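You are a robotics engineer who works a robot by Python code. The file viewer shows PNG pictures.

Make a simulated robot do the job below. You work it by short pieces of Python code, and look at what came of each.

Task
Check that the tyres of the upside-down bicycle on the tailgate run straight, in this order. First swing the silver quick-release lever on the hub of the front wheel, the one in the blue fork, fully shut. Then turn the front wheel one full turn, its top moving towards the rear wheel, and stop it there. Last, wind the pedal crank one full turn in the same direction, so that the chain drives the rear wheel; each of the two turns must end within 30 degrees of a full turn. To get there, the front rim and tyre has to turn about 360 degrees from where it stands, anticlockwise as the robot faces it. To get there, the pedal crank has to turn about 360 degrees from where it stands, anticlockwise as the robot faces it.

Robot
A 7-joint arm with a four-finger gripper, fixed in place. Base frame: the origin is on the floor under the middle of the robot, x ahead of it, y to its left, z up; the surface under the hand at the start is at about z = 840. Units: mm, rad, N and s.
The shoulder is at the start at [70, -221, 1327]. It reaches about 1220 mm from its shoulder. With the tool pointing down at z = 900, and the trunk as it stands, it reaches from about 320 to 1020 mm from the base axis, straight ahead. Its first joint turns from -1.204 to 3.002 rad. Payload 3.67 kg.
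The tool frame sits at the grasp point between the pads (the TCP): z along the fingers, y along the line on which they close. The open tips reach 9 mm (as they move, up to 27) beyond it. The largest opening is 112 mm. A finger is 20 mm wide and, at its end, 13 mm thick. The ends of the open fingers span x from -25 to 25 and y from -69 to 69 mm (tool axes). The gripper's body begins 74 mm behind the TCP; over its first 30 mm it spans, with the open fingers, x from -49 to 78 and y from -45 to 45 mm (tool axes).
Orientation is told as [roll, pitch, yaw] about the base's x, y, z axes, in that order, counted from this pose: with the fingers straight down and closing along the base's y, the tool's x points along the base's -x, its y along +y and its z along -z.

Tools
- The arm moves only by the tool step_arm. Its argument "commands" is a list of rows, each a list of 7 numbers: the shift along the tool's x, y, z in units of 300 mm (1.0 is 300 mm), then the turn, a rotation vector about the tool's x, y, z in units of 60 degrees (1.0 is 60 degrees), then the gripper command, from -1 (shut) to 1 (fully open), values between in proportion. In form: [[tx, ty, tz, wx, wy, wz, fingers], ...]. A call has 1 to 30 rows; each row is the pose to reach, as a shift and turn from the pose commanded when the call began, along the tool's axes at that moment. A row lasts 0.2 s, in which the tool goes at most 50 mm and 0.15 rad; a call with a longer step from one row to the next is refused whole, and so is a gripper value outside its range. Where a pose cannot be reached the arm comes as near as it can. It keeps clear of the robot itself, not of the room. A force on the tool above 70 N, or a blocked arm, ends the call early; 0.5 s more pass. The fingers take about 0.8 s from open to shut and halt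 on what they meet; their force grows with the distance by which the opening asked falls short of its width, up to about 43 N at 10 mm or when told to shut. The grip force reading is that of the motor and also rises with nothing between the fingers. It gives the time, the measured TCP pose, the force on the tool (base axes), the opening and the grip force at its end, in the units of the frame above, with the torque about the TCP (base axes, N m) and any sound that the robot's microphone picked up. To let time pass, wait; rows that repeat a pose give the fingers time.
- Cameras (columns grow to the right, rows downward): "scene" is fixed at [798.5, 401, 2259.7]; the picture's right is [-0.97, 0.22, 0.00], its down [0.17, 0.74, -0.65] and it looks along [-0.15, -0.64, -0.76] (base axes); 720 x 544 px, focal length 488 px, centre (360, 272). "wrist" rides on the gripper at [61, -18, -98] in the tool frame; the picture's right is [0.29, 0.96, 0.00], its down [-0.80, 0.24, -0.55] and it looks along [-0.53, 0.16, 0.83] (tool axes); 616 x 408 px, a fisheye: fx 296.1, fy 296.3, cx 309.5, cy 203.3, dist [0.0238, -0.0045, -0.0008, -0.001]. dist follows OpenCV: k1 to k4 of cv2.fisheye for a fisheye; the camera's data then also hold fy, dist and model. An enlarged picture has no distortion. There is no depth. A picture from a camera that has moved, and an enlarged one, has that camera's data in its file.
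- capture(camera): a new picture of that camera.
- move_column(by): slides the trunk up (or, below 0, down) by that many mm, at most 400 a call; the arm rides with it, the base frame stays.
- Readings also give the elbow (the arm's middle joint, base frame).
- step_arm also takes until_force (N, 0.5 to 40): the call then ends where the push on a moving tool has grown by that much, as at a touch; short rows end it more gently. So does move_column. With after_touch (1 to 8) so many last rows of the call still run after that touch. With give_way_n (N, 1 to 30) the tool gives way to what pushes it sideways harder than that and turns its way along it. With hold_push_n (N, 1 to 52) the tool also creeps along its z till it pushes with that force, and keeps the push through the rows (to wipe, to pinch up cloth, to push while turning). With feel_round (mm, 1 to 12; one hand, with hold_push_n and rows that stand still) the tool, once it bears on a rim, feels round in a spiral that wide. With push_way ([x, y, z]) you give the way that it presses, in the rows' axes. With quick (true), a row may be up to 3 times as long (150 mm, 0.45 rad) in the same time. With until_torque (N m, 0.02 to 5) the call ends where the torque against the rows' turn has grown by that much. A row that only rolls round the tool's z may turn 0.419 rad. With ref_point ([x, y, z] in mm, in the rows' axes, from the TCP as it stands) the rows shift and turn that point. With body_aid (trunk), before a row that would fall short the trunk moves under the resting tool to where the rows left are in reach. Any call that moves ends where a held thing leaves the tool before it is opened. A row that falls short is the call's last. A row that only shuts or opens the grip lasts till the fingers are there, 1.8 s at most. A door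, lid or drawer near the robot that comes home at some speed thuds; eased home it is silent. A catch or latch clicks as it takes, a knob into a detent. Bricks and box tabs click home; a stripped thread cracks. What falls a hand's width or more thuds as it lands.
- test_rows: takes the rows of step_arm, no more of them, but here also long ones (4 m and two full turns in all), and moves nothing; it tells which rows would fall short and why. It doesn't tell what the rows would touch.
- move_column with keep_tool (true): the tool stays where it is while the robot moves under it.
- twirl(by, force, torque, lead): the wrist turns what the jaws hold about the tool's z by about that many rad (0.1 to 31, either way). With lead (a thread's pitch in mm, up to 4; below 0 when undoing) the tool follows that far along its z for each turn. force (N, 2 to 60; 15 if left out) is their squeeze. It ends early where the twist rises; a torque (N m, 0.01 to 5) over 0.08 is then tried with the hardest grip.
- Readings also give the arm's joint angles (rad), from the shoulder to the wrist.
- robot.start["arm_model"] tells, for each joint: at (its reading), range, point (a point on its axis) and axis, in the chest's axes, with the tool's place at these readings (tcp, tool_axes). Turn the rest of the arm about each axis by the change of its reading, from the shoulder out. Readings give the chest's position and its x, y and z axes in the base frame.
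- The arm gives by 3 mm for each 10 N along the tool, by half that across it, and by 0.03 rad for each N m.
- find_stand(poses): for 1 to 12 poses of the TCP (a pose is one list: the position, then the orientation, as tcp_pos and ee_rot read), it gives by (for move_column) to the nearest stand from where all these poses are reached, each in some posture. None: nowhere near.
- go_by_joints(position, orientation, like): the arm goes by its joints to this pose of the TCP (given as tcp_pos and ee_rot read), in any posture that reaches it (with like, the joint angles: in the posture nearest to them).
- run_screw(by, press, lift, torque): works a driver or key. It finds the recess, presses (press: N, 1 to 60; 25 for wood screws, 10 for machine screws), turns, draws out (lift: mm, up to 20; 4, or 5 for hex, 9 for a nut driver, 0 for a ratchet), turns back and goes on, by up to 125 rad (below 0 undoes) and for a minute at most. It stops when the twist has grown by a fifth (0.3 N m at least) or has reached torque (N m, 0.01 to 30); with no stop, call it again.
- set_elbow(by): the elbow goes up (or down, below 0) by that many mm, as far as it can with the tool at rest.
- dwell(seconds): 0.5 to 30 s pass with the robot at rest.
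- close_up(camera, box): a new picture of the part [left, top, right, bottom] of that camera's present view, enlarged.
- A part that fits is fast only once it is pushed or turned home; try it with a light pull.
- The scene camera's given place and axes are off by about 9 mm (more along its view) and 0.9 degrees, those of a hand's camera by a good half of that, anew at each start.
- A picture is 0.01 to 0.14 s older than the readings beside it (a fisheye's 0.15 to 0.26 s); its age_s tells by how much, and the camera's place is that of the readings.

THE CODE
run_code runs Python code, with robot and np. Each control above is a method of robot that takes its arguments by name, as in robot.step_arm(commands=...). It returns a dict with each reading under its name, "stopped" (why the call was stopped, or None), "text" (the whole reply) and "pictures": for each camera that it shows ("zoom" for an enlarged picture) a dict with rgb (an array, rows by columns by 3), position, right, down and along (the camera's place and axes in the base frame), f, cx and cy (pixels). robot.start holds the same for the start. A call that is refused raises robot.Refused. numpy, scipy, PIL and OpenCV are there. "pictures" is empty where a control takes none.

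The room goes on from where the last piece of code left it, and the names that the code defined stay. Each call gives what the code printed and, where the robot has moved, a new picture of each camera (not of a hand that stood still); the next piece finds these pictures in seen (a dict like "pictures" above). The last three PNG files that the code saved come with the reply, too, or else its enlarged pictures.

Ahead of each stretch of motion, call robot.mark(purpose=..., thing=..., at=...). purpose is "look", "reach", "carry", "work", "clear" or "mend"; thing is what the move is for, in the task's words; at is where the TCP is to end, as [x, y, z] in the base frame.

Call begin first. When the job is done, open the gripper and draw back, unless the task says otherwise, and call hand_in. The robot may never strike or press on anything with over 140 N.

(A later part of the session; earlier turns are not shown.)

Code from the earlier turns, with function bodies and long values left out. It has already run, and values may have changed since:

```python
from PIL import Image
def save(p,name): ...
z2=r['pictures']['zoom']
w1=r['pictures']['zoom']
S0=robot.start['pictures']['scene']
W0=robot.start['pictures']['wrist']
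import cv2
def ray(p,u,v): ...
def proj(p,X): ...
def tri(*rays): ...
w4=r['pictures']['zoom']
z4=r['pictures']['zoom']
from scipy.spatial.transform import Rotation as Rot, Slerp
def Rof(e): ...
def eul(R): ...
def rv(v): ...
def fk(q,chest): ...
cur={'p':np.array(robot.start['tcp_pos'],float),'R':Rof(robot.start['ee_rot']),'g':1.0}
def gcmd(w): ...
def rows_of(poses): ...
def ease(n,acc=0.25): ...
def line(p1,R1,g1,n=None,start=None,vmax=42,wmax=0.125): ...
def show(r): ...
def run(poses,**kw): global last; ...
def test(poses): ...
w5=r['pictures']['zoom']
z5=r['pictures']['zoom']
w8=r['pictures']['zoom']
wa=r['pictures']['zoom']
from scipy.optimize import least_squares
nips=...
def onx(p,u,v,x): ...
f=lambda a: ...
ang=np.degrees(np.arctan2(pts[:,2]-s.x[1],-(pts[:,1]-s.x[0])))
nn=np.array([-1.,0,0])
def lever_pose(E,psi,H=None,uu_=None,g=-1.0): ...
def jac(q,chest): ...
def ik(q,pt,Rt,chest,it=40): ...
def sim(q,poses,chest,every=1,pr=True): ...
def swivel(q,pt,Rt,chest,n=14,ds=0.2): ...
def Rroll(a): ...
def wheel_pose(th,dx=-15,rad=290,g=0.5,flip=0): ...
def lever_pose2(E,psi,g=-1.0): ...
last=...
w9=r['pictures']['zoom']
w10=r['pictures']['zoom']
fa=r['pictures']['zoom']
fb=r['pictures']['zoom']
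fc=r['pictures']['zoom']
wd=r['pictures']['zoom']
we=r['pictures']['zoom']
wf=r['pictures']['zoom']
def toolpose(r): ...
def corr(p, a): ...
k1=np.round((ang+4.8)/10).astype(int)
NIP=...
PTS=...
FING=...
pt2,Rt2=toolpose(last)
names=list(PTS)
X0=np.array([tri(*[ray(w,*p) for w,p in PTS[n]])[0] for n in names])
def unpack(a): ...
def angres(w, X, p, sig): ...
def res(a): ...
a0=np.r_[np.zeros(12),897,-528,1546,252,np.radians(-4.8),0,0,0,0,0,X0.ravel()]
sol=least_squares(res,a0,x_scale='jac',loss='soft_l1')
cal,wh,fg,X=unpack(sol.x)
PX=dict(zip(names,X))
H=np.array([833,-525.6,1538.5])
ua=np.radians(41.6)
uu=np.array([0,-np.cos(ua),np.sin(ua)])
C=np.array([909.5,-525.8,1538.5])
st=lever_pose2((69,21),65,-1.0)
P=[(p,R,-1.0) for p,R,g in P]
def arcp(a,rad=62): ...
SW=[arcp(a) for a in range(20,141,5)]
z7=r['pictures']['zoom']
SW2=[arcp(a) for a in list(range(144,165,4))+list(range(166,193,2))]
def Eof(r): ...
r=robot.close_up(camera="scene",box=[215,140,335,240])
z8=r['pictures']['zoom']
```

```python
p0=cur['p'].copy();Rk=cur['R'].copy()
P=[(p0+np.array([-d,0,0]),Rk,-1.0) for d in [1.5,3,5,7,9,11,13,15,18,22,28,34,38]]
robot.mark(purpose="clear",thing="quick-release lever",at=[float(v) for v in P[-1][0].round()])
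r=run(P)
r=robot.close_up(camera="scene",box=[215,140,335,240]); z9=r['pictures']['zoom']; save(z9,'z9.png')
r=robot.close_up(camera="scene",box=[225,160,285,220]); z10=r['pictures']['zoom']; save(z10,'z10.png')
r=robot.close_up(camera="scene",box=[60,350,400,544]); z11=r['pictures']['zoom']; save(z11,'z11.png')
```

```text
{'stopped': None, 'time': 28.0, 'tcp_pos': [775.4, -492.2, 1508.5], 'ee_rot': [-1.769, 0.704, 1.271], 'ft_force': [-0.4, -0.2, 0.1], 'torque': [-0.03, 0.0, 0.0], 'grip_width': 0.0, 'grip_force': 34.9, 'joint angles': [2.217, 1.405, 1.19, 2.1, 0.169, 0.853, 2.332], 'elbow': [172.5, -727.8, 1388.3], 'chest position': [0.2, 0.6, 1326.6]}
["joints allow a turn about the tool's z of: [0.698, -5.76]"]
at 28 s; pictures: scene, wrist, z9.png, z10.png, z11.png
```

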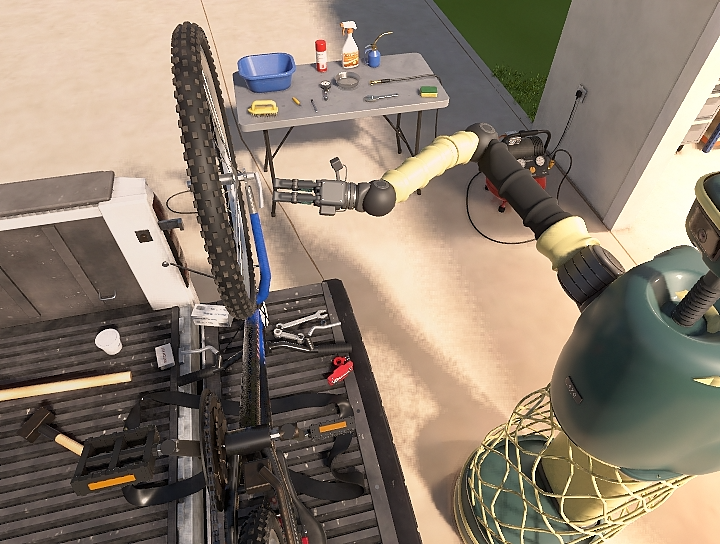

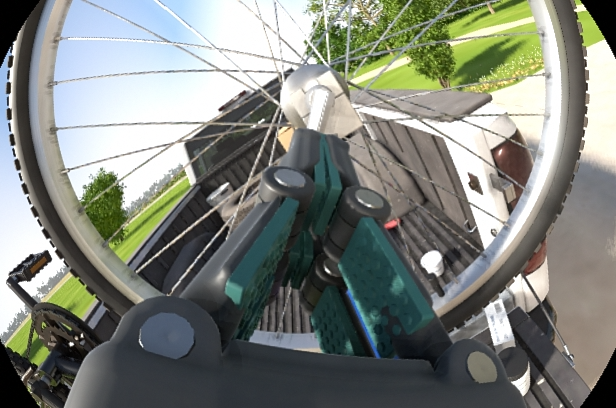

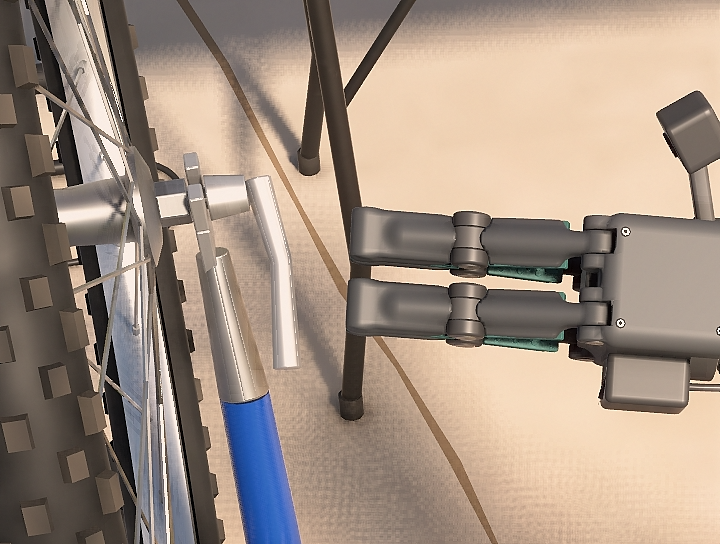

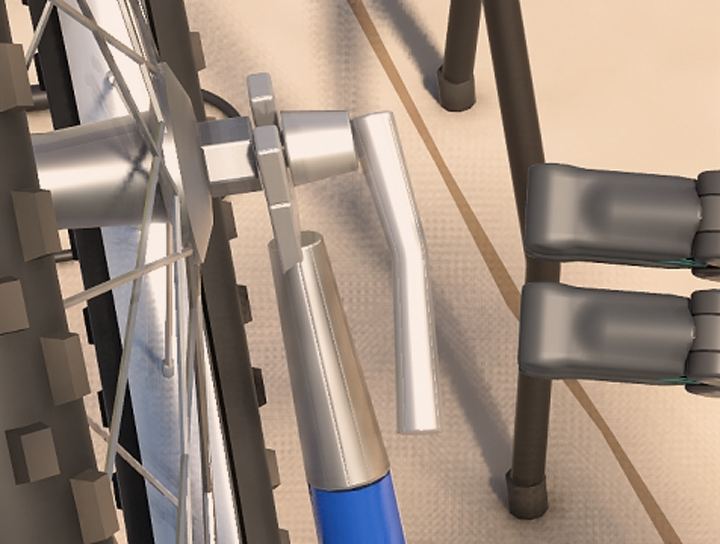

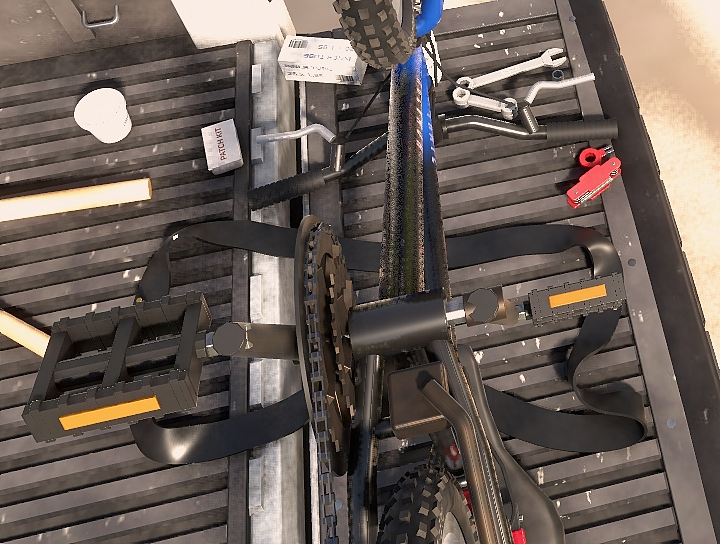

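```python
hh=np.cross(uu,nn)
def onplane(w,p,P0,N):
    o,d=ray(corr(w,cal),*p);return o+d*((P0-o)@N)/(d@N)
def un(w,p):
    e=onplane(w,p,H,hh)-H;return np.array([e@uu,e@nn])
for nm,w,ps in [('open',z5,[(372,381),(403,243),(484,89)]),('mid',z7,[(256,288),(319,347),(384,428)]),('pushed',z8,[(239,178),(263,268),(268,367)]),('now',z10,[(373,115),(408,250),(419,431)])]:
    a,b,c_=[un(w,p) for p in ps]
    an=lambda v:round(np.degrees(np.arctan2(v[1],v[0]))%360,1)
    print(nm,a.round(1),b.round(1),c_.round(1),'seg',an(b-a),an(c_-b),'all',an(c_-a))
W3=robot.capture(camera="wrist")['pictures']['wrist']
r=robot.close_up(camera="wrist",box=[30,10,130,220]); wg=r['pictures']['zoom']; save(wg,'wg.png')
r=robot.close_up(camera="wrist",box=[470,10,600,230]); wh_=r['pictures']['zoom']; save(wh_,'wh.png')
r=robot.close_up(camera="wrist",box=[270,55,370,140]); wi=r['pictures']['zoom']; save(wi,'wi.png')
Rw=rv([0,wh[5],wh[6]])
for k in range(36):
    t=wh[4]+np.radians(10*k);X=wh[:3]+Rw@np.array([0,-np.cos(t),np.sin(t)])*wh[3]
    for nm,w in (('wg',wg),('wh',wh_)):
        p=proj(corr(w,cal),X)
        if (p>0).all() and (p<616).all() and (X-w['position'])@w['along']>0: print(k,nm,p.round())
```

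```text
open [-5.4  1.2] [28.2 14.9] [64.2 41.6] seg 22.1 36.7 all 30.2
mid [4.  1.8] [-24.4  23.7] [-62.4  44.9] seg 142.5 150.8 all 147.0
pushed [ 5.5 -5.1] [-33.5  -1.6] [-75.3  -6.7] seg 175.0 186.9 all 181.1
now [4.4 3.2] [-30.7   6. ] [-76.6   1. ] seg 175.4 186.3 all 181.6
0 wh [349. 312.]
1 wh [340. 238.]
2 wh [317. 161.]
3 wh [278.  86.]
4 wh [222.  17.]
10 wg [293.  68.]
11 wg [250. 152.]
12 wg [226. 240.]
13 wg [220. 326.]
14 wg [229. 405.]
15 wg [249. 476.]
16 wg [276. 537.]
17 wg [309. 588.]
31 wh [267. 585.]
32 wh [294. 544.]
33 wh [317. 497.]
34 wh [335. 442.]
35 wh [346. 380.]
at 28 s; pictures: wg.png, wh.png, wi.png
```

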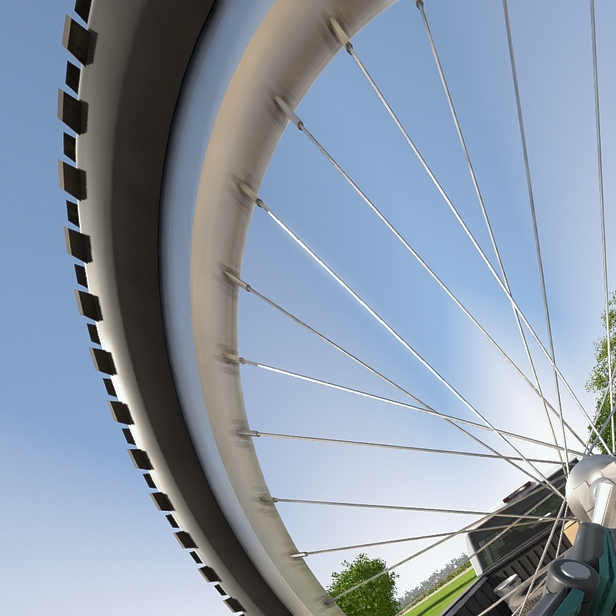

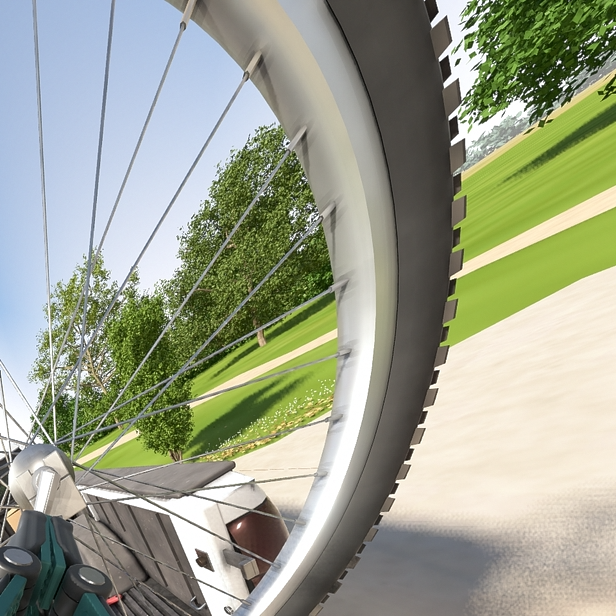

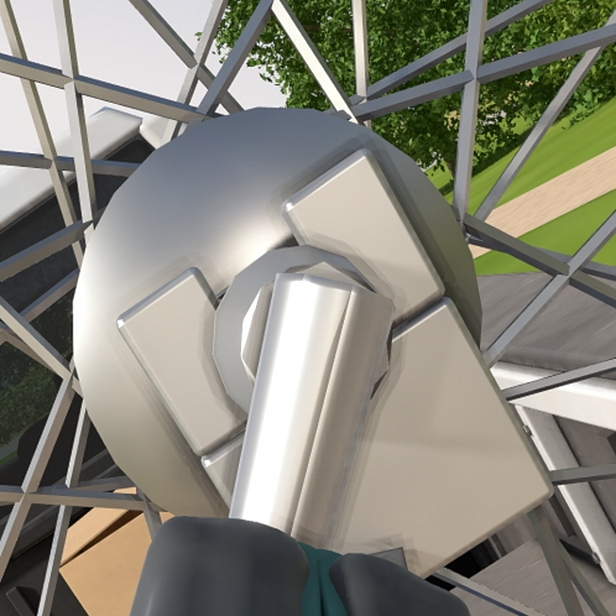

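```python
def wheel_ang(w,ps):
    out=[]
    for p in ps:
        e=Rw.T@(onplane(w,p,wh[:3],Rw[:,0])-wh[:3]);out.append((np.degrees(np.arctan2(e[2],-e[1])),np.hypot(e[1],e[2])))
    return np.array(out).round(1)
print(wheel_ang(wg,[(333,20),(279,99),(243,184),(227,272),(225,357),(238,433),(262,500),(291,555)]).T)
print(wheel_ang(wh_,[(262,52),(305,128),(333,205),(347,282),(350,353),(344,417),(325,474),(304,522)]).T)
print('tread',wheel_ang(wg,[(58,92),(75,292),(128,453)]).T,wheel_ang(wh_,[(466,142),(456,300),(421,432)]).T)
def wpose(th,dx,w,rad=294.3):
    t=np.radians(th)
    return (C+Rw@np.array([dx,-rad*np.cos(t),rad*np.sin(t)]),Rw@Rroll(180-th),gcmd(w))
def bez(ctrl,R1,g1,n,start=None,gs=(0,1),rs=(0,1),acc=0.25):
    p0,Ra,g0=start if start is not None else (cur['p'],cur['R'],cur['g'])
    pts=np.array([p0]+[np.array(c_,float) for c_ in ctrl])
    def B(t):
        q=pts.copy()
        while len(q)>1:q=q[:-1]*(1-t)+q[1:]*t
        return q[0]
    ts=np.linspace(0,1,400);X=np.array([B(t) for t in ts]);s=np.r_[0,np.cumsum(np.linalg.norm(np.diff(X,axis=0),axis=1))];s/=s[-1]
    w=Rot.from_matrix(Ra.T@R1).as_rotvec();out=[]
    for e in ease(n,acc):
        out.append((B(np.interp(e,s,ts)),Ra@rv(w*np.clip((e-rs[0])/(rs[1]-rs[0]),0,1)),g0+(g1-g0)*np.clip((e-gs[0])/(gs[1]-gs[0]),0,1)))
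    return out
def steps(P):
    pp=[(cur['p'],cur['R'],0)]+list(P)
    return max(np.linalg.norm(b[0]-a[0]) for a,b in zip(pp,pp[1:])).round(1),round(max(Rot.from_matrix(a[1].T@b[1]).magnitude() for a,b in zip(pp,pp[1:])),3)
pg=wpose(9,-65,92)
P=bez([[755,-600,1530],[780,-800,1580],pg[0]],pg[1],pg[2],12,gs=(0.1,0.9));print(steps(P))
test(P[1::2]+[wpose(9,-14,92)]+[wpose(t,-14,60) for t in range(19,190,10)]);
```

```text
[[ 88.4  98.3 108.3 118.3 128.6 138.6 148.7 158.4]
 [261.  259.7 259.4 258.7 259.4 259.3 258.4 257.9]]
[[ 28.8  19.    9.2  -1.  -11.  -21.  -30.7 -40.2]
 [263.7 262.3 261.8 261.4 262.2 263.9 260.4 259.1]]
tread [[112.7 127.7 143. ]
 [336.6 335.6 335.5]] [[  4.5 -10.  -25.3]
 [342.6 340.7 339. ]]
(np.float64(39.5), 0.114)
would fall short: row 20, 21, 22, 23, 24, 25 (row 20: joint 3, 7 at its end (1 is at the shoulder); short by 13.0 mm and 1.414 rad; another posture of the arm reaches the last pose; with body_aid the robot looks for a place from which the rows are in reach)
at 28 s; pictures: scene, wrist
```

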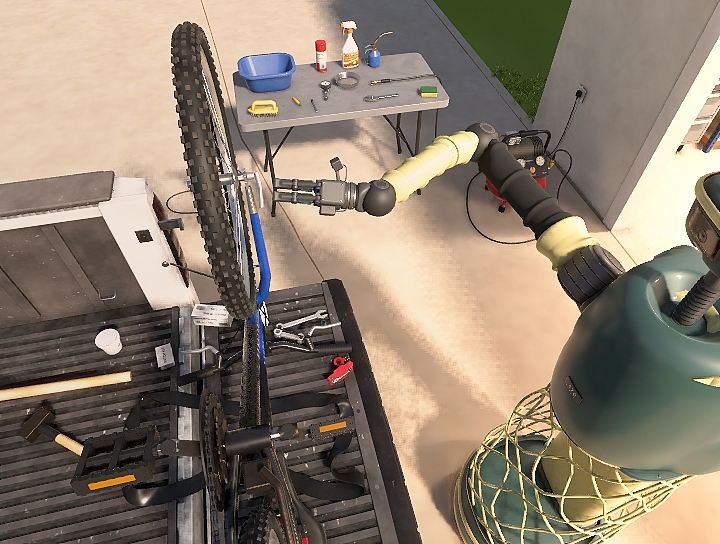

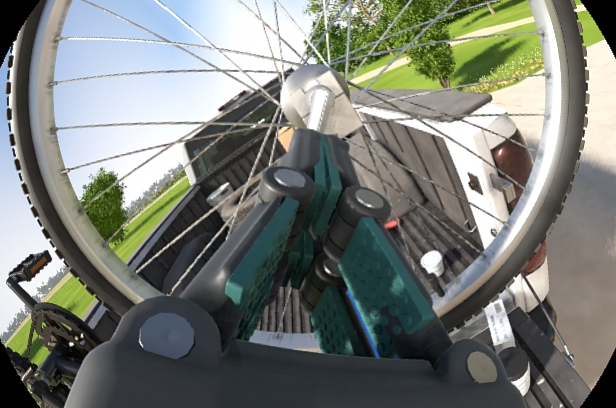

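```python
def rows_of(poses):
    out=[];prev=np.zeros(3)
    for p,R,g in poses:
        t=cur['R'].T@(np.array(p)-cur['p'])/300
        w=Rot.from_matrix(cur['R'].T@R).as_rotvec();a=np.linalg.norm(w)
        if a>1e-6: w=min([w/a*(a+2*np.pi*k) for k in (-1,0,1)],key=lambda v:np.linalg.norm(v-prev))
        prev=w
        out.append([*map(float,t),*map(float,w/np.radians(60)),float(g)])
    return out
test(P[1::2]+[wpose(9,-14,92)]+[wpose(t,-14,60) for t in range(19,190,10)]);
```

```text
every row is in reach
at 28 s; pictures: scene, wrist
```

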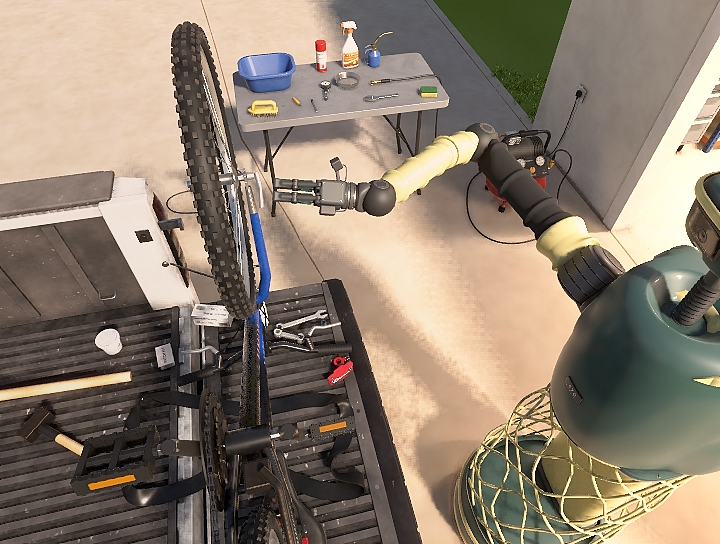

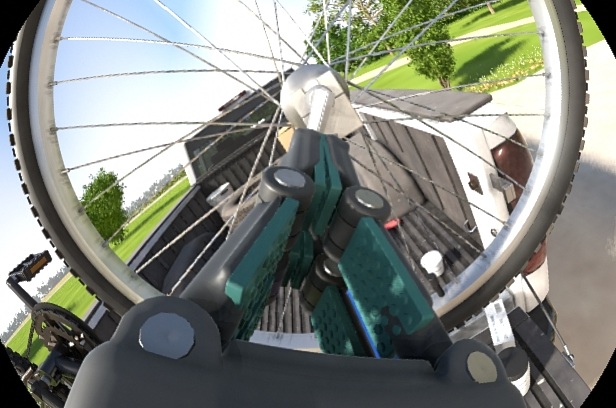

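```python
pg=wpose(9,-65,96,293)
P=bez([[755,-600,1530],[780,-800,1580],pg[0]],pg[1],pg[2],12,gs=(0.1,0.9))
robot.mark(purpose="reach",thing="front wheel",at=[float(v) for v in pg[0].round()])
r=run(P)
W4=robot.capture(camera="wrist")['pictures']['wrist']
r=robot.close_up(camera="wrist",box=[170,40,460,290]); wj=r['pictures']['zoom']; save(wj,'wj.png')
r=robot.close_up(camera="scene",box=[170,20,330,140]); z12=r['pictures']['zoom']; save(z12,'z12.png')
for t in (-11,-1,9,19): print(t,[proj(corr(wj,cal),C+Rw@np.array([0,-np.cos(np.radians(t)),np.sin(np.radians(t))])*rr).round() for rr in (261,325)])
```

```text
{'stopped': None, 'time': 30.8, 'tcp_pos': [847.8, -827.4, 1578.6], 'ee_rot': [1.626, 1.419, -1.528], 'ft_force': [-0.8, 1.0, -0.3], 'torque': [0.01, 0.0, -0.05], 'grip_width': 96.1, 'grip_force': 0.0, 'joint angles': [2.351, 1.353, 1.157, 1.326, 1.749, 0.372, -0.279], 'elbow': [183.3, -722.2, 1417.1], 'chest position': [-0.7, -39.0, 1329.1]}
["joints allow a turn about the tool's z of: [4.014, -2.618]"]
-11 [array([ 83., 460.]), array([221., 526.])]
-1 [array([125., 375.]), array([288., 437.])]
9 [array([155., 257.]), array([349., 309.])]
19 [array([163.,  90.]), array([401., 119.])]
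at 31 s; pictures: scene, wrist, wj.png, z12.png
```

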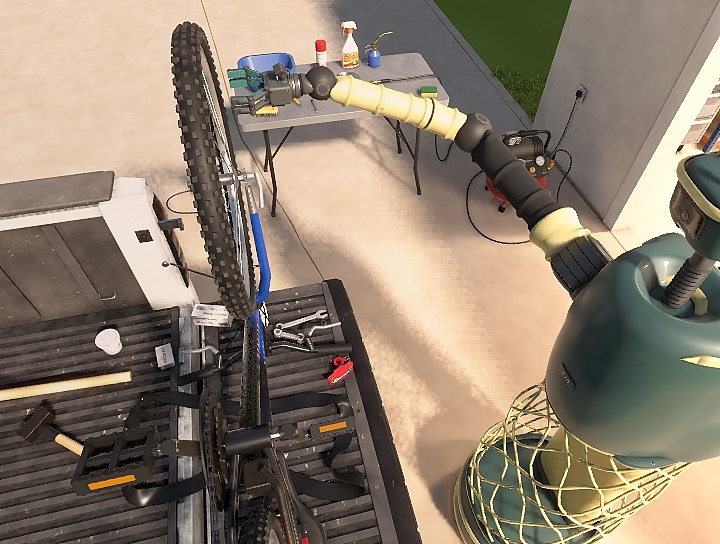

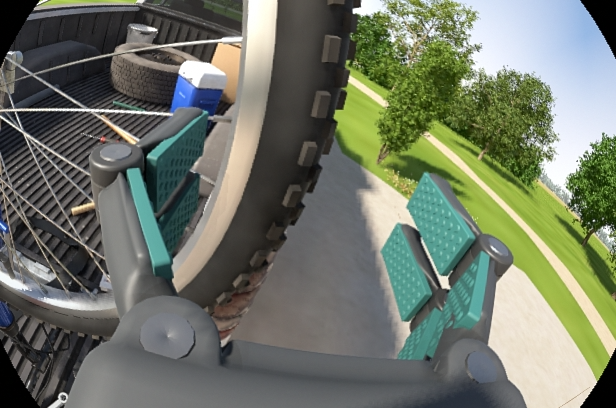

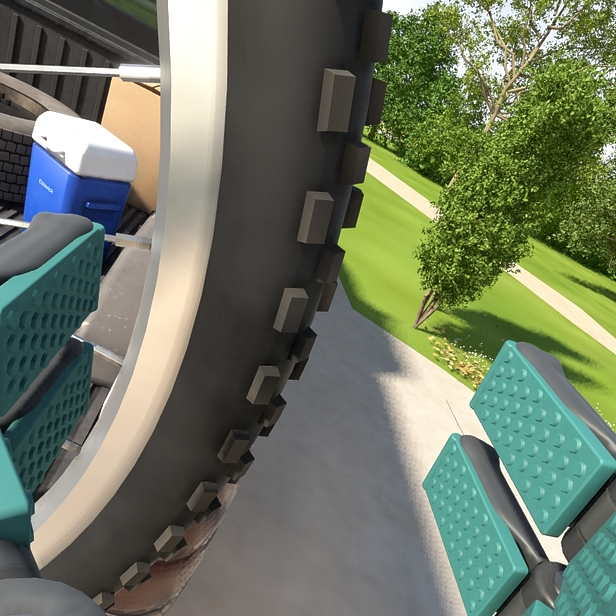

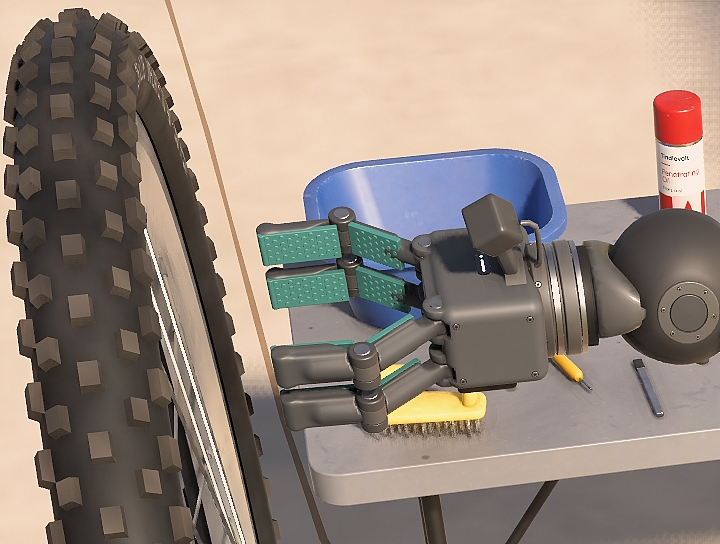

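```python
r=robot.capture(camera="wrist");print(r['text']);print(r.keys())
W4b=r['pictures']['wrist'];print(W4['position'],W4b['position'],wj['position'],last['pictures']['wrist']['position'] if 'wrist' in last['pictures'] else None)
print(cur['p'],eul(cur['R']))
print(last['text'])
def tool_from_cam(w):
    Bc=np.column_stack([w['right'],w['down'],w['along']])
    return Bc
B0=np.column_stack([W0['right'],W0['down'],W0['along']]);Rs=Rof(robot.start['ee_rot'])
RC=Rs.T@B0;PC=Rs.T@(W0['position']-np.array(robot.start['tcp_pos']))
def tool_of(w):
    R=np.column_stack([w['right'],w['down'],w['along']])@RC.T
    R=Rot.from_matrix(R).as_matrix()
    return w['position']-R@PC,R
p_,R_=tool_of(W4b);print(p_,np.degrees(Rot.from_matrix(R_@cur['R'].T).as_rotvec()))
print(wheel_ang(wj,[(160,74),(150,243),(80,448)]).T, wheel_ang(wj,[(386,100),(362,210),(337,295)]).T)
```

```text
taken
dict_keys(['stopped', 'text', 'taken', 'pictures'])
[ 748.6 -798.9 1638.7] [ 748.6 -798.9 1638.7] [ 748.6 -798.9 1638.7] None
[ 843.09427746 -814.90074706 1584.162217  ] [ 1.58763496  1.41370064 -1.55860829]
time: 30.8
tcp_pos: [847.8, -827.4, 1578.6]
ee_rot: [1.626, 1.419, -1.528]
ft_force: [-0.8, 1.0, -0.3]
torque: [0.01, 0.0, -0.05]
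grip_width: 96.1
grip_force: 0.0
joint angles: [2.351, 1.353, 1.157, 1.326, 1.749, 0.372, -0.279]
elbow: [183.3, -722.2, 1417.1]
joints allow a turn about the tool's z of: [4.014, -2.618]
trunk travel left (down, up): [-775.0, 65.0]
chest position: [-0.7, -39.0, 1329.1]
chest axes: [[1.0, -0.0002, -0.0002], [0.0002, 0.9996, 0.0282], [0.0002, -0.0282, 0.9996]]
[ 848.02881106 -826.33796843 1582.28006186] [ 0.25005    -0.32465254 -0.17191198]
[[ 19.8   9.9  -9.8]
 [260.3 259.2 257.6]] [[ 19.7  14.6   9.7]
 [319.7 319.4 319.4]]
at 31 s; pictures: none, as the robot has not moved
```

```python
r=robot.dwell(seconds=1.0);print(r['text']);last=r
r=robot.close_up(camera="scene",box=[420,330,720,544]); z13=r['pictures']['zoom']; save(z13,'z13.png')
```

```text
time: 31.8
tcp_pos: [847.1, -822.0, 1581.5]
ee_rot: [1.625, 1.416, -1.52]
ft_force: [0.7, -0.6, -0.2]
mean force: [0.15, 0.1, 0.32]
torque: [-0.02, 0.01, 0.02]
grip_width: 96.1
grip_force: 0.0
joint angles: [2.353, 1.354, 1.154, 1.33, 1.754, 0.372, -0.286]
elbow: [183.3, -722.2, 1417.1]
trunk travel left (down, up): [-775.0, 65.0]
chest position: [0.8, -34.5, 1329.7]
chest axes: [[1.0, 0.0, -0.0003], [0.0, 0.9997, 0.0261], [0.0003, -0.0261, 0.9997]]
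at 32 s; pictures: scene, wrist, z13.png
```

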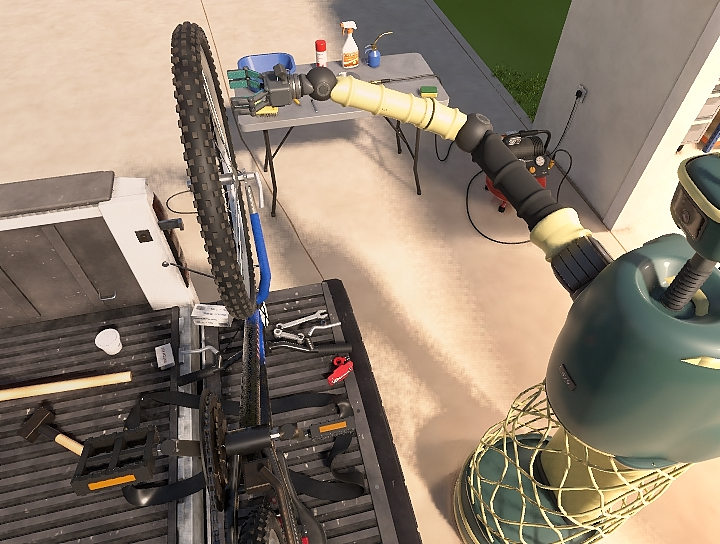

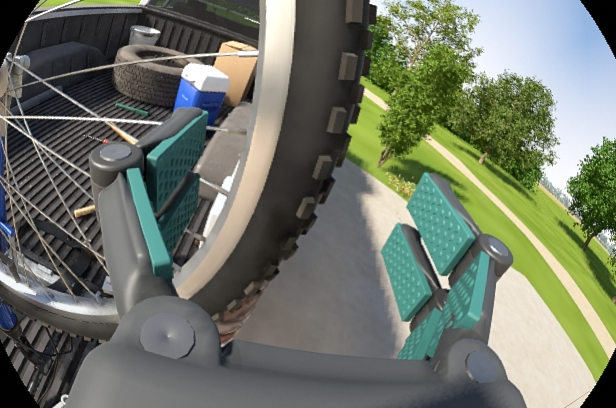

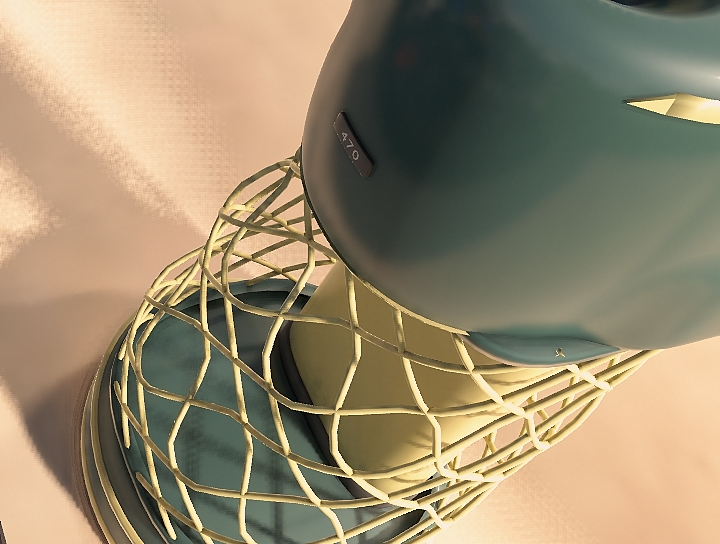

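```python
S1=robot.capture(camera="scene")['pictures']['scene']
a=np.asarray(S0['rgb']).astype(np.uint8)[230:544,430:720];b=np.asarray(S1['rgb']).astype(np.uint8)[230:544,430:720]
ga=cv2.cvtColor(a,cv2.COLOR_RGB2GRAY);gb=cv2.cvtColor(b,cv2.COLOR_RGB2GRAY)
im=np.dstack([ga,gb,gb]);Image.fromarray(im).resize((870,942),Image.LANCZOS).save('d.png')
def moment(q,ch=np.array([0,0,1327.])):
    p,R,pts=fk(q,ch)
    cs=[(0.5*(pts[1]+pts[3]),4),(pts[3],1.5),(0.5*(pts[3]+pts[5]),2.5),(pts[5],1),(0.5*(pts[5]+p),1.5)]
    return sum(c_*m for c_,m in cs)[:2]*9.81/1000
for nm,q_,l in [('0',[2.686,1.492,1.22,2.044,-1.702,-1.321,0.571],0.1),('A',[2.489,1.391,1.269,1.566,1.899,0.897,0.754],-6.5),('B',[2.377,1.339,1.293,1.532,1.902,0.81,0.75],-4.9),('C',[2.288,1.457,1.201,2.07,0.447,0.716,2.086],-1.7),('E',[2.217,1.405,1.19,2.1,0.169,0.853,2.332],0.6),('F',last['joint angles'],-34.5)]:
    print(nm,moment(q_).round(1),l)
ch=np.array([0,0,1327.])
Qs=sim(np.array(last['joint angles']),[wpose(t,-14,60) for t in range(10,221,10)],ch,pr=False)
for t,q_ in zip(range(10,221,10),Qs): print(t,moment(q_).round(1),q_.round(2))
```

```text
0 [ 23.8 -57.8] 0.1
A [ 30.2 -62.8] -6.5
B [ 33.3 -61.9] -4.9
C [ 29.9 -56.7] -1.7
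E [ 31.6 -55.3] 0.6
F [ 34.5 -66.6] -34.5
10 [ 38.5 -67.2] [ 2.21  1.26  1.24  1.12  2.08  0.36 -0.6 ]
20 [ 39.  -66.3] [ 2.26  1.22  1.24  1.09  2.    0.42 -0.7 ]
30 [ 39.3 -65.1] [ 2.31  1.18  1.24  1.08  1.92  0.46 -0.78]
40 [ 39.6 -63.5] [ 2.36  1.13  1.23  1.08  1.85  0.49 -0.85]
50 [ 39.9 -61.7] [ 2.41  1.09  1.22  1.09  1.76  0.52 -0.91]
60 [ 40.  -59.6] [ 2.45  1.05  1.19  1.13  1.68  0.54 -0.96]
70 [ 40.1 -57.4] [ 2.49  1.01  1.16  1.17  1.58  0.55 -0.99]
80 [ 40.2 -55.1] [ 2.52  0.98  1.13  1.23  1.49  0.56 -1.02]
90 [ 40.2 -52.7] [ 2.55  0.95  1.1   1.29  1.38  0.58 -1.03]
100 [ 40.3 -50.3] [ 2.57  0.91  1.07  1.36  1.27  0.59 -1.04]
110 [ 40.4 -48. ] [ 2.59  0.88  1.04  1.43  1.16  0.61 -1.04]
120 [ 40.6 -45.9] [ 2.6   0.85  1.01  1.51  1.04  0.63 -1.05]
130 [ 40.9 -43.9] [ 2.6   0.83  0.97  1.59  0.93  0.66 -1.06]
140 [ 41.3 -42.1] [ 2.59  0.8   0.94  1.66  0.81  0.7  -1.08]
150 [ 41.7 -40.7] [ 2.57  0.78  0.91  1.73  0.7   0.73 -1.1 ]
160 [ 42.2 -39.6] [ 2.56  0.76  0.87  1.8   0.59  0.77 -1.14]
170 [ 42.7 -38.8] [ 2.53  0.75  0.82  1.85  0.48  0.81 -1.18]
180 [ 43.2 -38.5] [ 2.51  0.73  0.76  1.9   0.37  0.85 -1.23]
190 [ 43.7 -38.6] [ 2.48  0.73  0.7   1.94  0.26  0.88 -1.29]
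200 [ 44.1 -39.1] [ 2.45  0.73  0.63  1.97  0.15  0.9  -1.36]
210 [ 44.4 -40.1] [ 2.43  0.73  0.55  1.98  0.04  0.92 -1.43]
220 [ 44.5 -41.4] [ 2.41  0.74  0.47  1.98 -0.07  0.93 -1.5 ]
at 32 s; pictures: d.png
```

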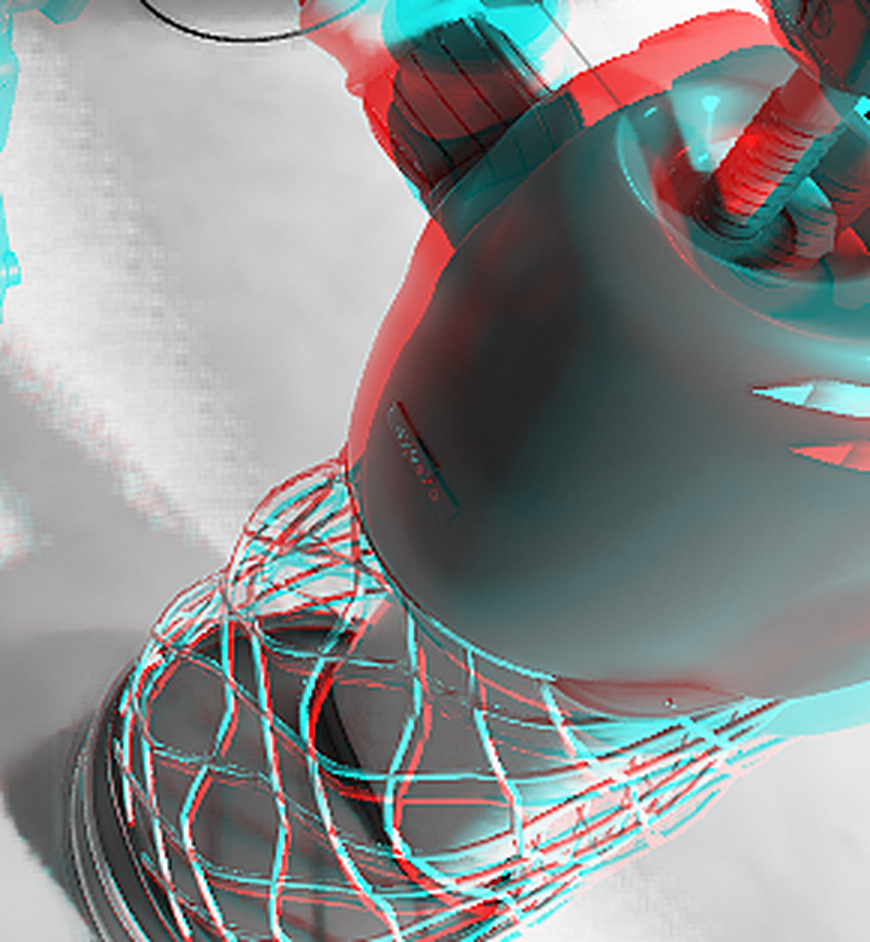

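```python
W5=robot.capture(camera="wrist")['pictures']['wrist'];print(tool_of(W5)[0])
r=robot.close_up(camera="wrist",box=[10,200,130,330]); wk=r['pictures']['zoom']; save(wk,'wk.png')
r=robot.close_up(camera="wrist",box=[170,40,460,290]); wl=r['pictures']['zoom']; save(wl,'wl.png')
for t in (-100,-96,-90,-86,-80): print(t,[proj(corr(wk,cal),C+Rw@np.array([0,-np.cos(np.radians(t)),np.sin(np.radians(t))])*rr).round() for rr in (261,226)])
pg=wpose(80,-65,96,292)
P=bez([[835,-790,1720],[835,-690,1810],pg[0]],pg[1],pg[2],13);print(steps(P))
test(P[1::2]+[wpose(80,-14,92)]+[wpose(t,-14,60) for t in range(90,201,10)]);
```

```text
[ 847.86604094 -820.07998836 1581.81752987]
-100 [array([-93., 288.]), array([-116.,  236.])]
-96 [array([-29., 304.]), array([-56., 252.])]
-90 [array([ 60., 324.]), array([ 28., 272.])]
-86 [array([116., 334.]), array([ 80., 283.])]
-80 [array([194., 347.]), array([153., 295.])]
(np.float64(37.3), 0.127)
every row is in reach
at 32 s; pictures: scene, wrist, wk.png, wl.png
```

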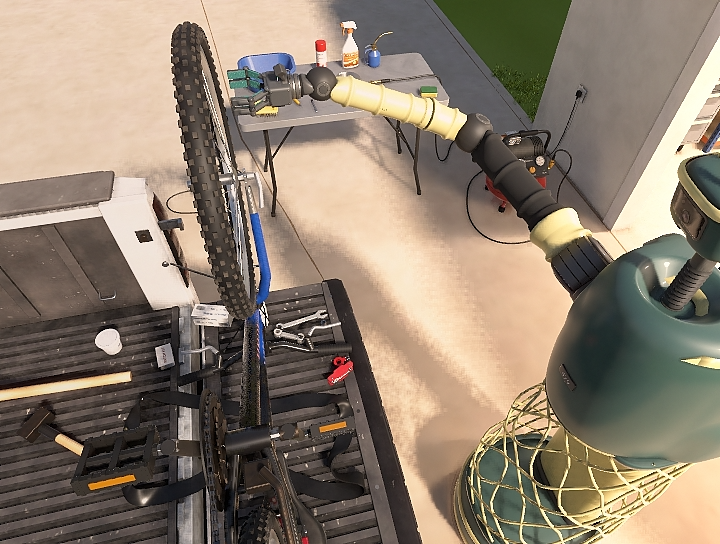

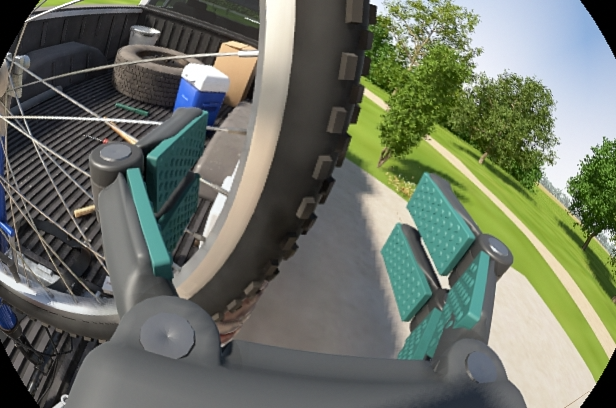

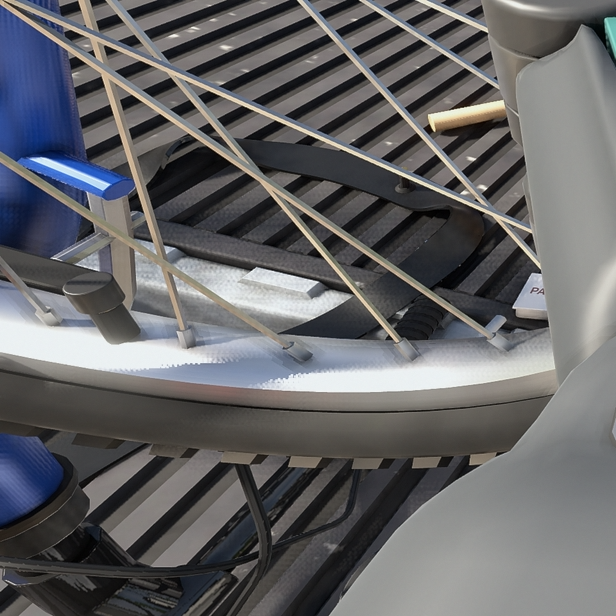

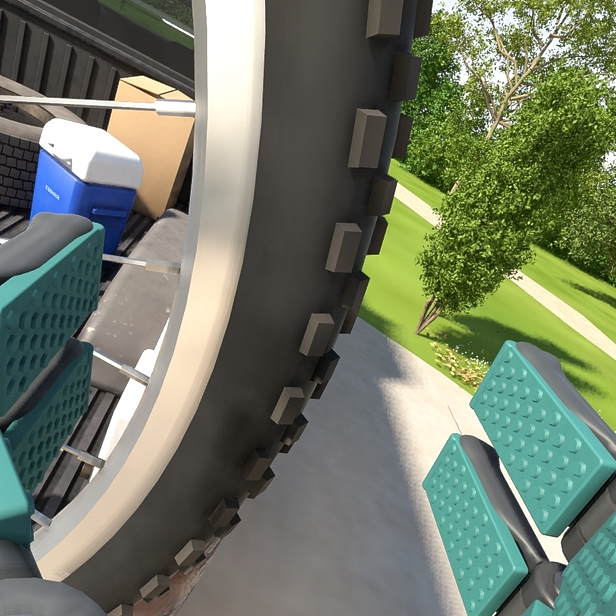

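```python
pg=wpose(79.3,-65,96,291)
P=bez([[835,-790,1720],[835,-690,1810],pg[0]],pg[1],pg[2],16,acc=0.35);print(steps(P))
robot.mark(purpose="reach",thing="front wheel",at=[float(v) for v in pg[0].round()])
r=run(P);print(pg[0])
r=robot.close_up(camera="wrist",box=[170,40,460,290]); wm=r['pictures']['zoom']; save(wm,'wm.png')
print(tool_of(wm)[0])
for t in (59.3,69.3,79.3,89.3): print(t,[proj(corr(wm,cal),C+Rw@np.array([0,-np.cos(np.radians(t)),np.sin(np.radians(t))])*rr).round() for rr in (261,320)])
r=robot.close_up(camera="scene",box=[160,10,330,140]); z14=r['pictures']['zoom']; save(z14,'z14.png')
```

```text
(np.float64(34.6), 0.118)
{'stopped': None, 'time': 36.4, 'tcp_pos': [851.4, -588.1, 1818.9], 'ee_rot': [1.577, 0.188, -1.587], 'ft_force': [-0.3, 0.5, 0.3], 'torque': [-0.03, 0.03, -0.05], 'grip_width': 96.1, 'grip_force': 0.0, 'joint angles': [2.56, 1.07, 1.161, 1.342, 1.396, 0.62, -0.948], 'elbow': [235.5, -660.8, 1552.9], 'chest position': [-0.1, -0.1, 1326.8]}
["joints allow a turn about the tool's z of: [4.014, -2.094]"]
[ 843.50755397 -579.5379665  1824.26778689]
[ 850.86039214 -588.36767041 1820.43279545]
59.3 [array([122., 456.]), array([247., 518.])]
69.3 [array([170., 371.]), array([318., 430.])]
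79.3 [array([206., 251.]), array([386., 302.])]
89.3 [array([226.,  80.]), array([450., 110.])]
at 36 s; pictures: scene, wrist, wm.png, z14.png
```

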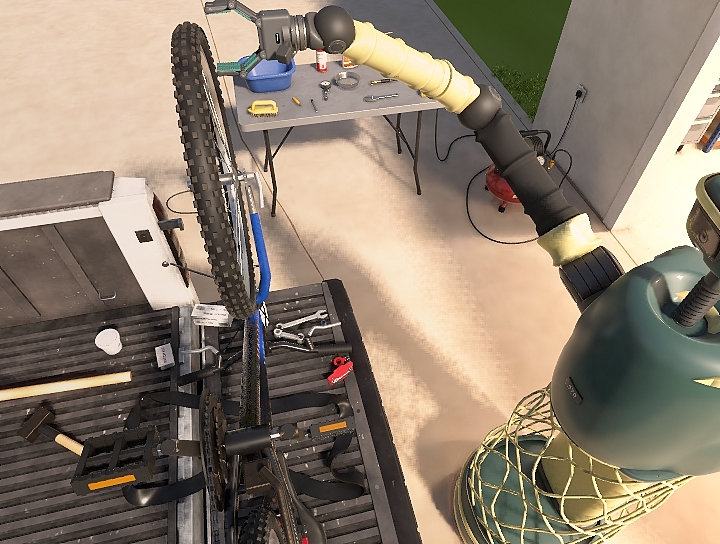

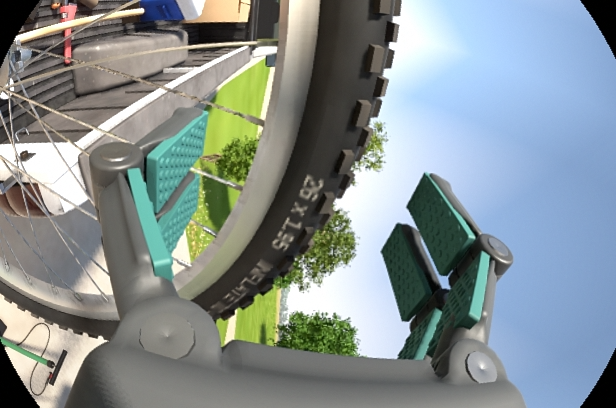

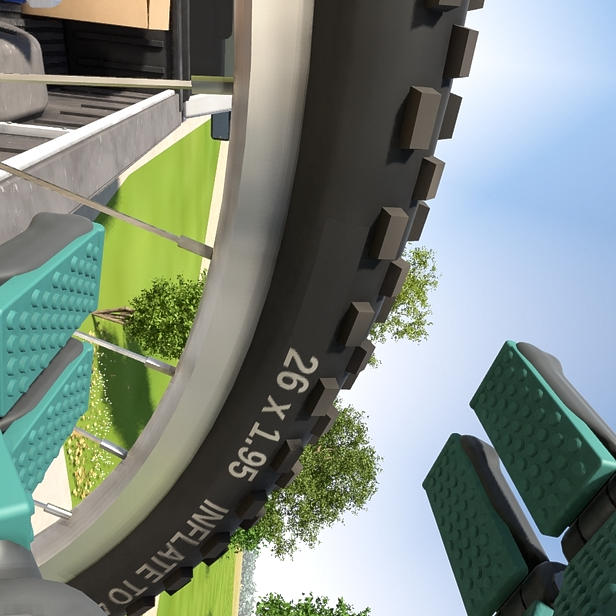

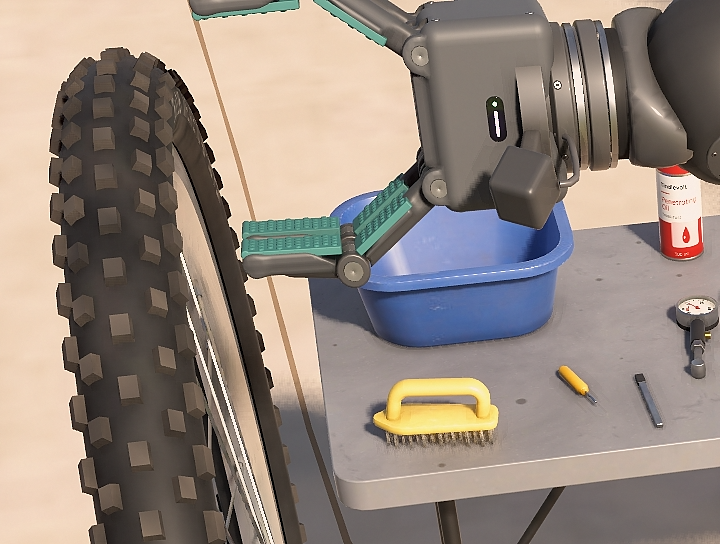

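```python
def sync():
    w=robot.capture(camera="wrist")['pictures']['wrist'];p_,R_=tool_of(w)
    p2,R2=toolpose(last)
    print('sync',p_.round(1),p2,'was',cur['p'].round(1),np.degrees(Rot.from_matrix(R_@cur['R'].T).as_rotvec()).round(2))
    cur['p']=0.5*(p_+p2);cur['R']=R2@rv(0.5*Rot.from_matrix(R2.T@R_).as_rotvec())
sync()
RAD=293.0
a=wpose(79.6,-48,90,RAD);b=wpose(79.6,-15,90,RAD)
P=line(*a,n=3)[:-1]+[a]+line(*b,n=5,start=a)
robot.mark(purpose="reach",thing="front wheel",at=[float(v) for v in b[0].round()])
def run(poses,**kw):
    global last
    r=robot.step_arm(commands=rows_of(poses),**kw); last=r
    if r['stopped']:
        cur['p']=np.array(r['tcp_pos'],float);cur['R']=Rof(r['ee_rot'])
    else:
        cur['p']=np.array(poses[-1][0],float);cur['R']=poses[-1][1]
    cur['g']=poses[-1][2]
    show(r);print('err',(np.array(r['tcp_pos'])-poses[-1][0]).round(1),np.degrees(Rot.from_matrix(Rof(r['ee_rot'])@poses[-1][1].T).as_rotvec()).round(2));return r
r=run(P,until_force=5)
if not r['stopped']:
    r=run([wpose(79.6,-15,w,RAD) for w in (76,66,58,58)])
r=robot.close_up(camera="wrist",box=[170,90,460,310]); wn=r['pictures']['zoom']; save(wn,'wn.png')
r=robot.close_up(camera="scene",box=[160,0,300,105]); z15=r['pictures']['zoom']; save(z15,'z15.png')
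```

```text
sync [ 850.9 -588.4 1820.4] [ 851.4 -588.1 1818.9] was [ 843.5 -579.5 1824.3] [-0.11 -0.08 -0.8 ]
{'stopped': None, 'time': 40.0, 'tcp_pos': [894.6, -574.5, 1827.0], 'ee_rot': [1.575, 0.185, -1.569], 'ft_force': [0.4, -0.1, -0.1], 'torque': [-0.01, 0.01, -0.01], 'grip_width': 90.1, 'grip_force': 0.0, 'joint angles': [2.505, 0.984, 1.168, 1.232, 1.466, 0.578, -1.004], 'elbow': [271.1, -635.8, 1571.2], 'chest position': [-0.3, -1.6, 1326.1]}
["joints allow a turn about the tool's z of: [4.014, -1.92]"]
err [1.1 4.1 0.4] [ 0.2  -0.09  0.31]
{'stopped': None, 'time': 41.6, 'tcp_pos': [894.0, -575.9, 1823.8], 'ee_rot': [1.56, 0.178, -1.571], 'ft_force': [-4.7, 0.6, -3.0], 'torque': [-0.24, 0.32, 0.17], 'grip_width': 62.1, 'grip_force': 15.2, 'joint angles': [2.505, 0.984, 1.168, 1.232, 1.482, 0.588, -1.023], 'elbow': [271.1, -635.8, 1571.2], 'chest position': [0.1, -2.1, 1326.1]}
['mean force: [-1.92, 0.77, -2.92]', "joints allow a turn about the tool's z of: [4.014, -1.92]"]
err [ 0.5  2.7 -2.8] [-0.2   0.76  0.35]
at 42 s; pictures: scene, wrist, wn.png, z15.png
```

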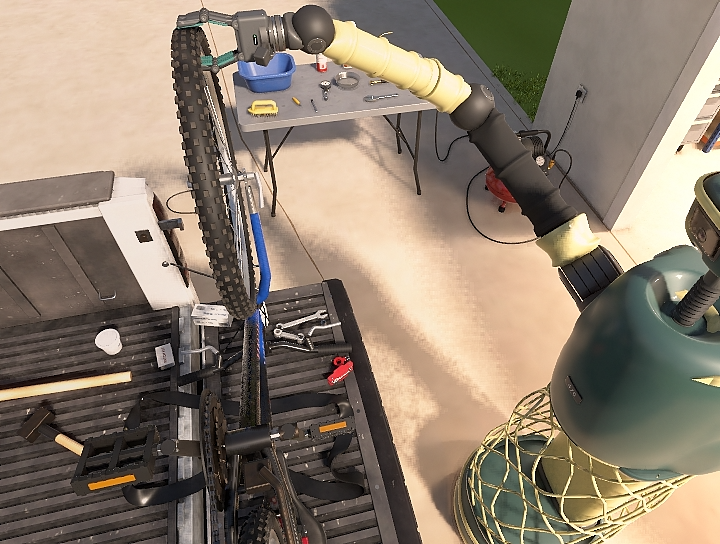

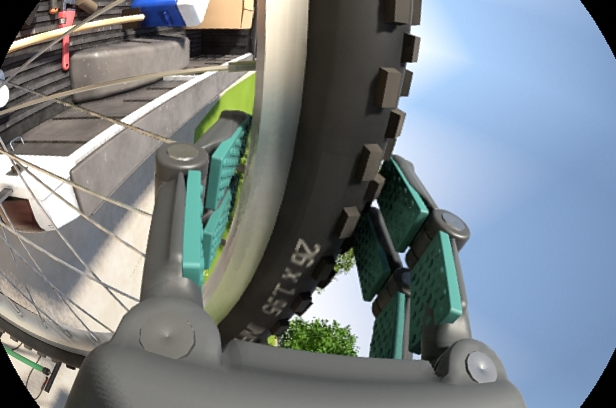

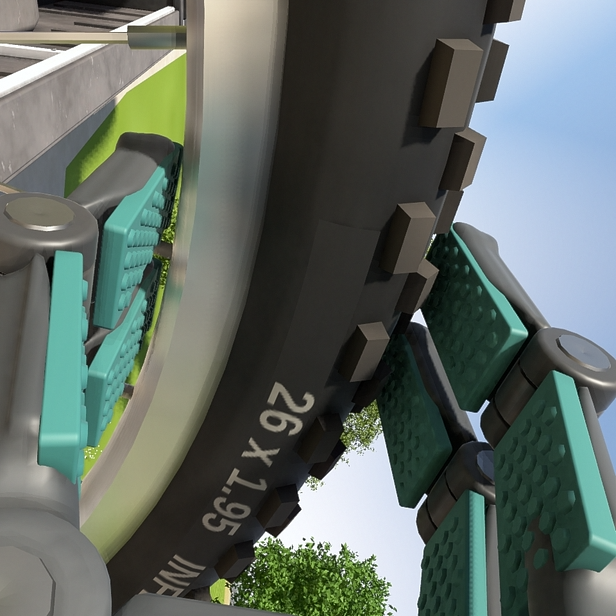

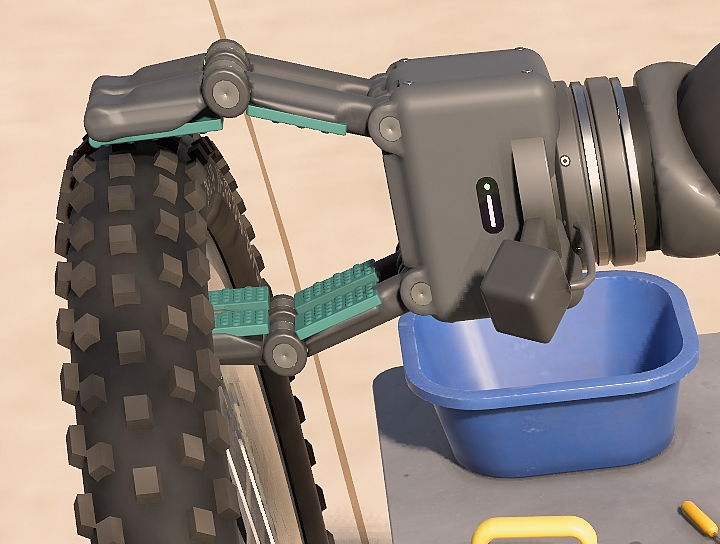

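```python
cur['p']=cur['p']+np.array([0.5,3.0,0])
RAD=290.5
def stroke(t0,t1,n=26,w=57): return [wpose(t0+(t1-t0)*s,-15,w,RAD) for s in ease(n,0.25)]
P=stroke(80.0,200.0,28);print(steps(P))
robot.mark(purpose="work",thing="front wheel",at=[float(v) for v in P[-1][0].round()])
r=run(P)
r=robot.close_up(camera="wrist",box=[170,90,460,310]); wo=r['pictures']['zoom']; save(wo,'wo.png')
```

```text
(np.float64(29.0), 0.1)
{'stopped': None, 'time': 47.5, 'tcp_pos': [893.0, -251.4, 1443.1], 'ee_rot': [-1.603, -1.234, 1.589], 'ft_force': [-0.5, -5.8, 1.8], 'torque': [0.41, 0.23, 0.08], 'grip_width': 62.1, 'grip_force': 20.6, 'joint angles': [2.429, 0.756, 0.682, 1.969, 0.164, 0.922, -1.405], 'elbow': [347.0, -560.5, 1605.0], 'chest position': [-0.2, -0.5, 1326.6]}
["joints allow a turn about the tool's z of: [5.585, -2.793]"]
err [-3.   1.4  4. ] [ 0.71 -0.46 -0.44]
at 47 s; pictures: scene, wrist, wo.png
```

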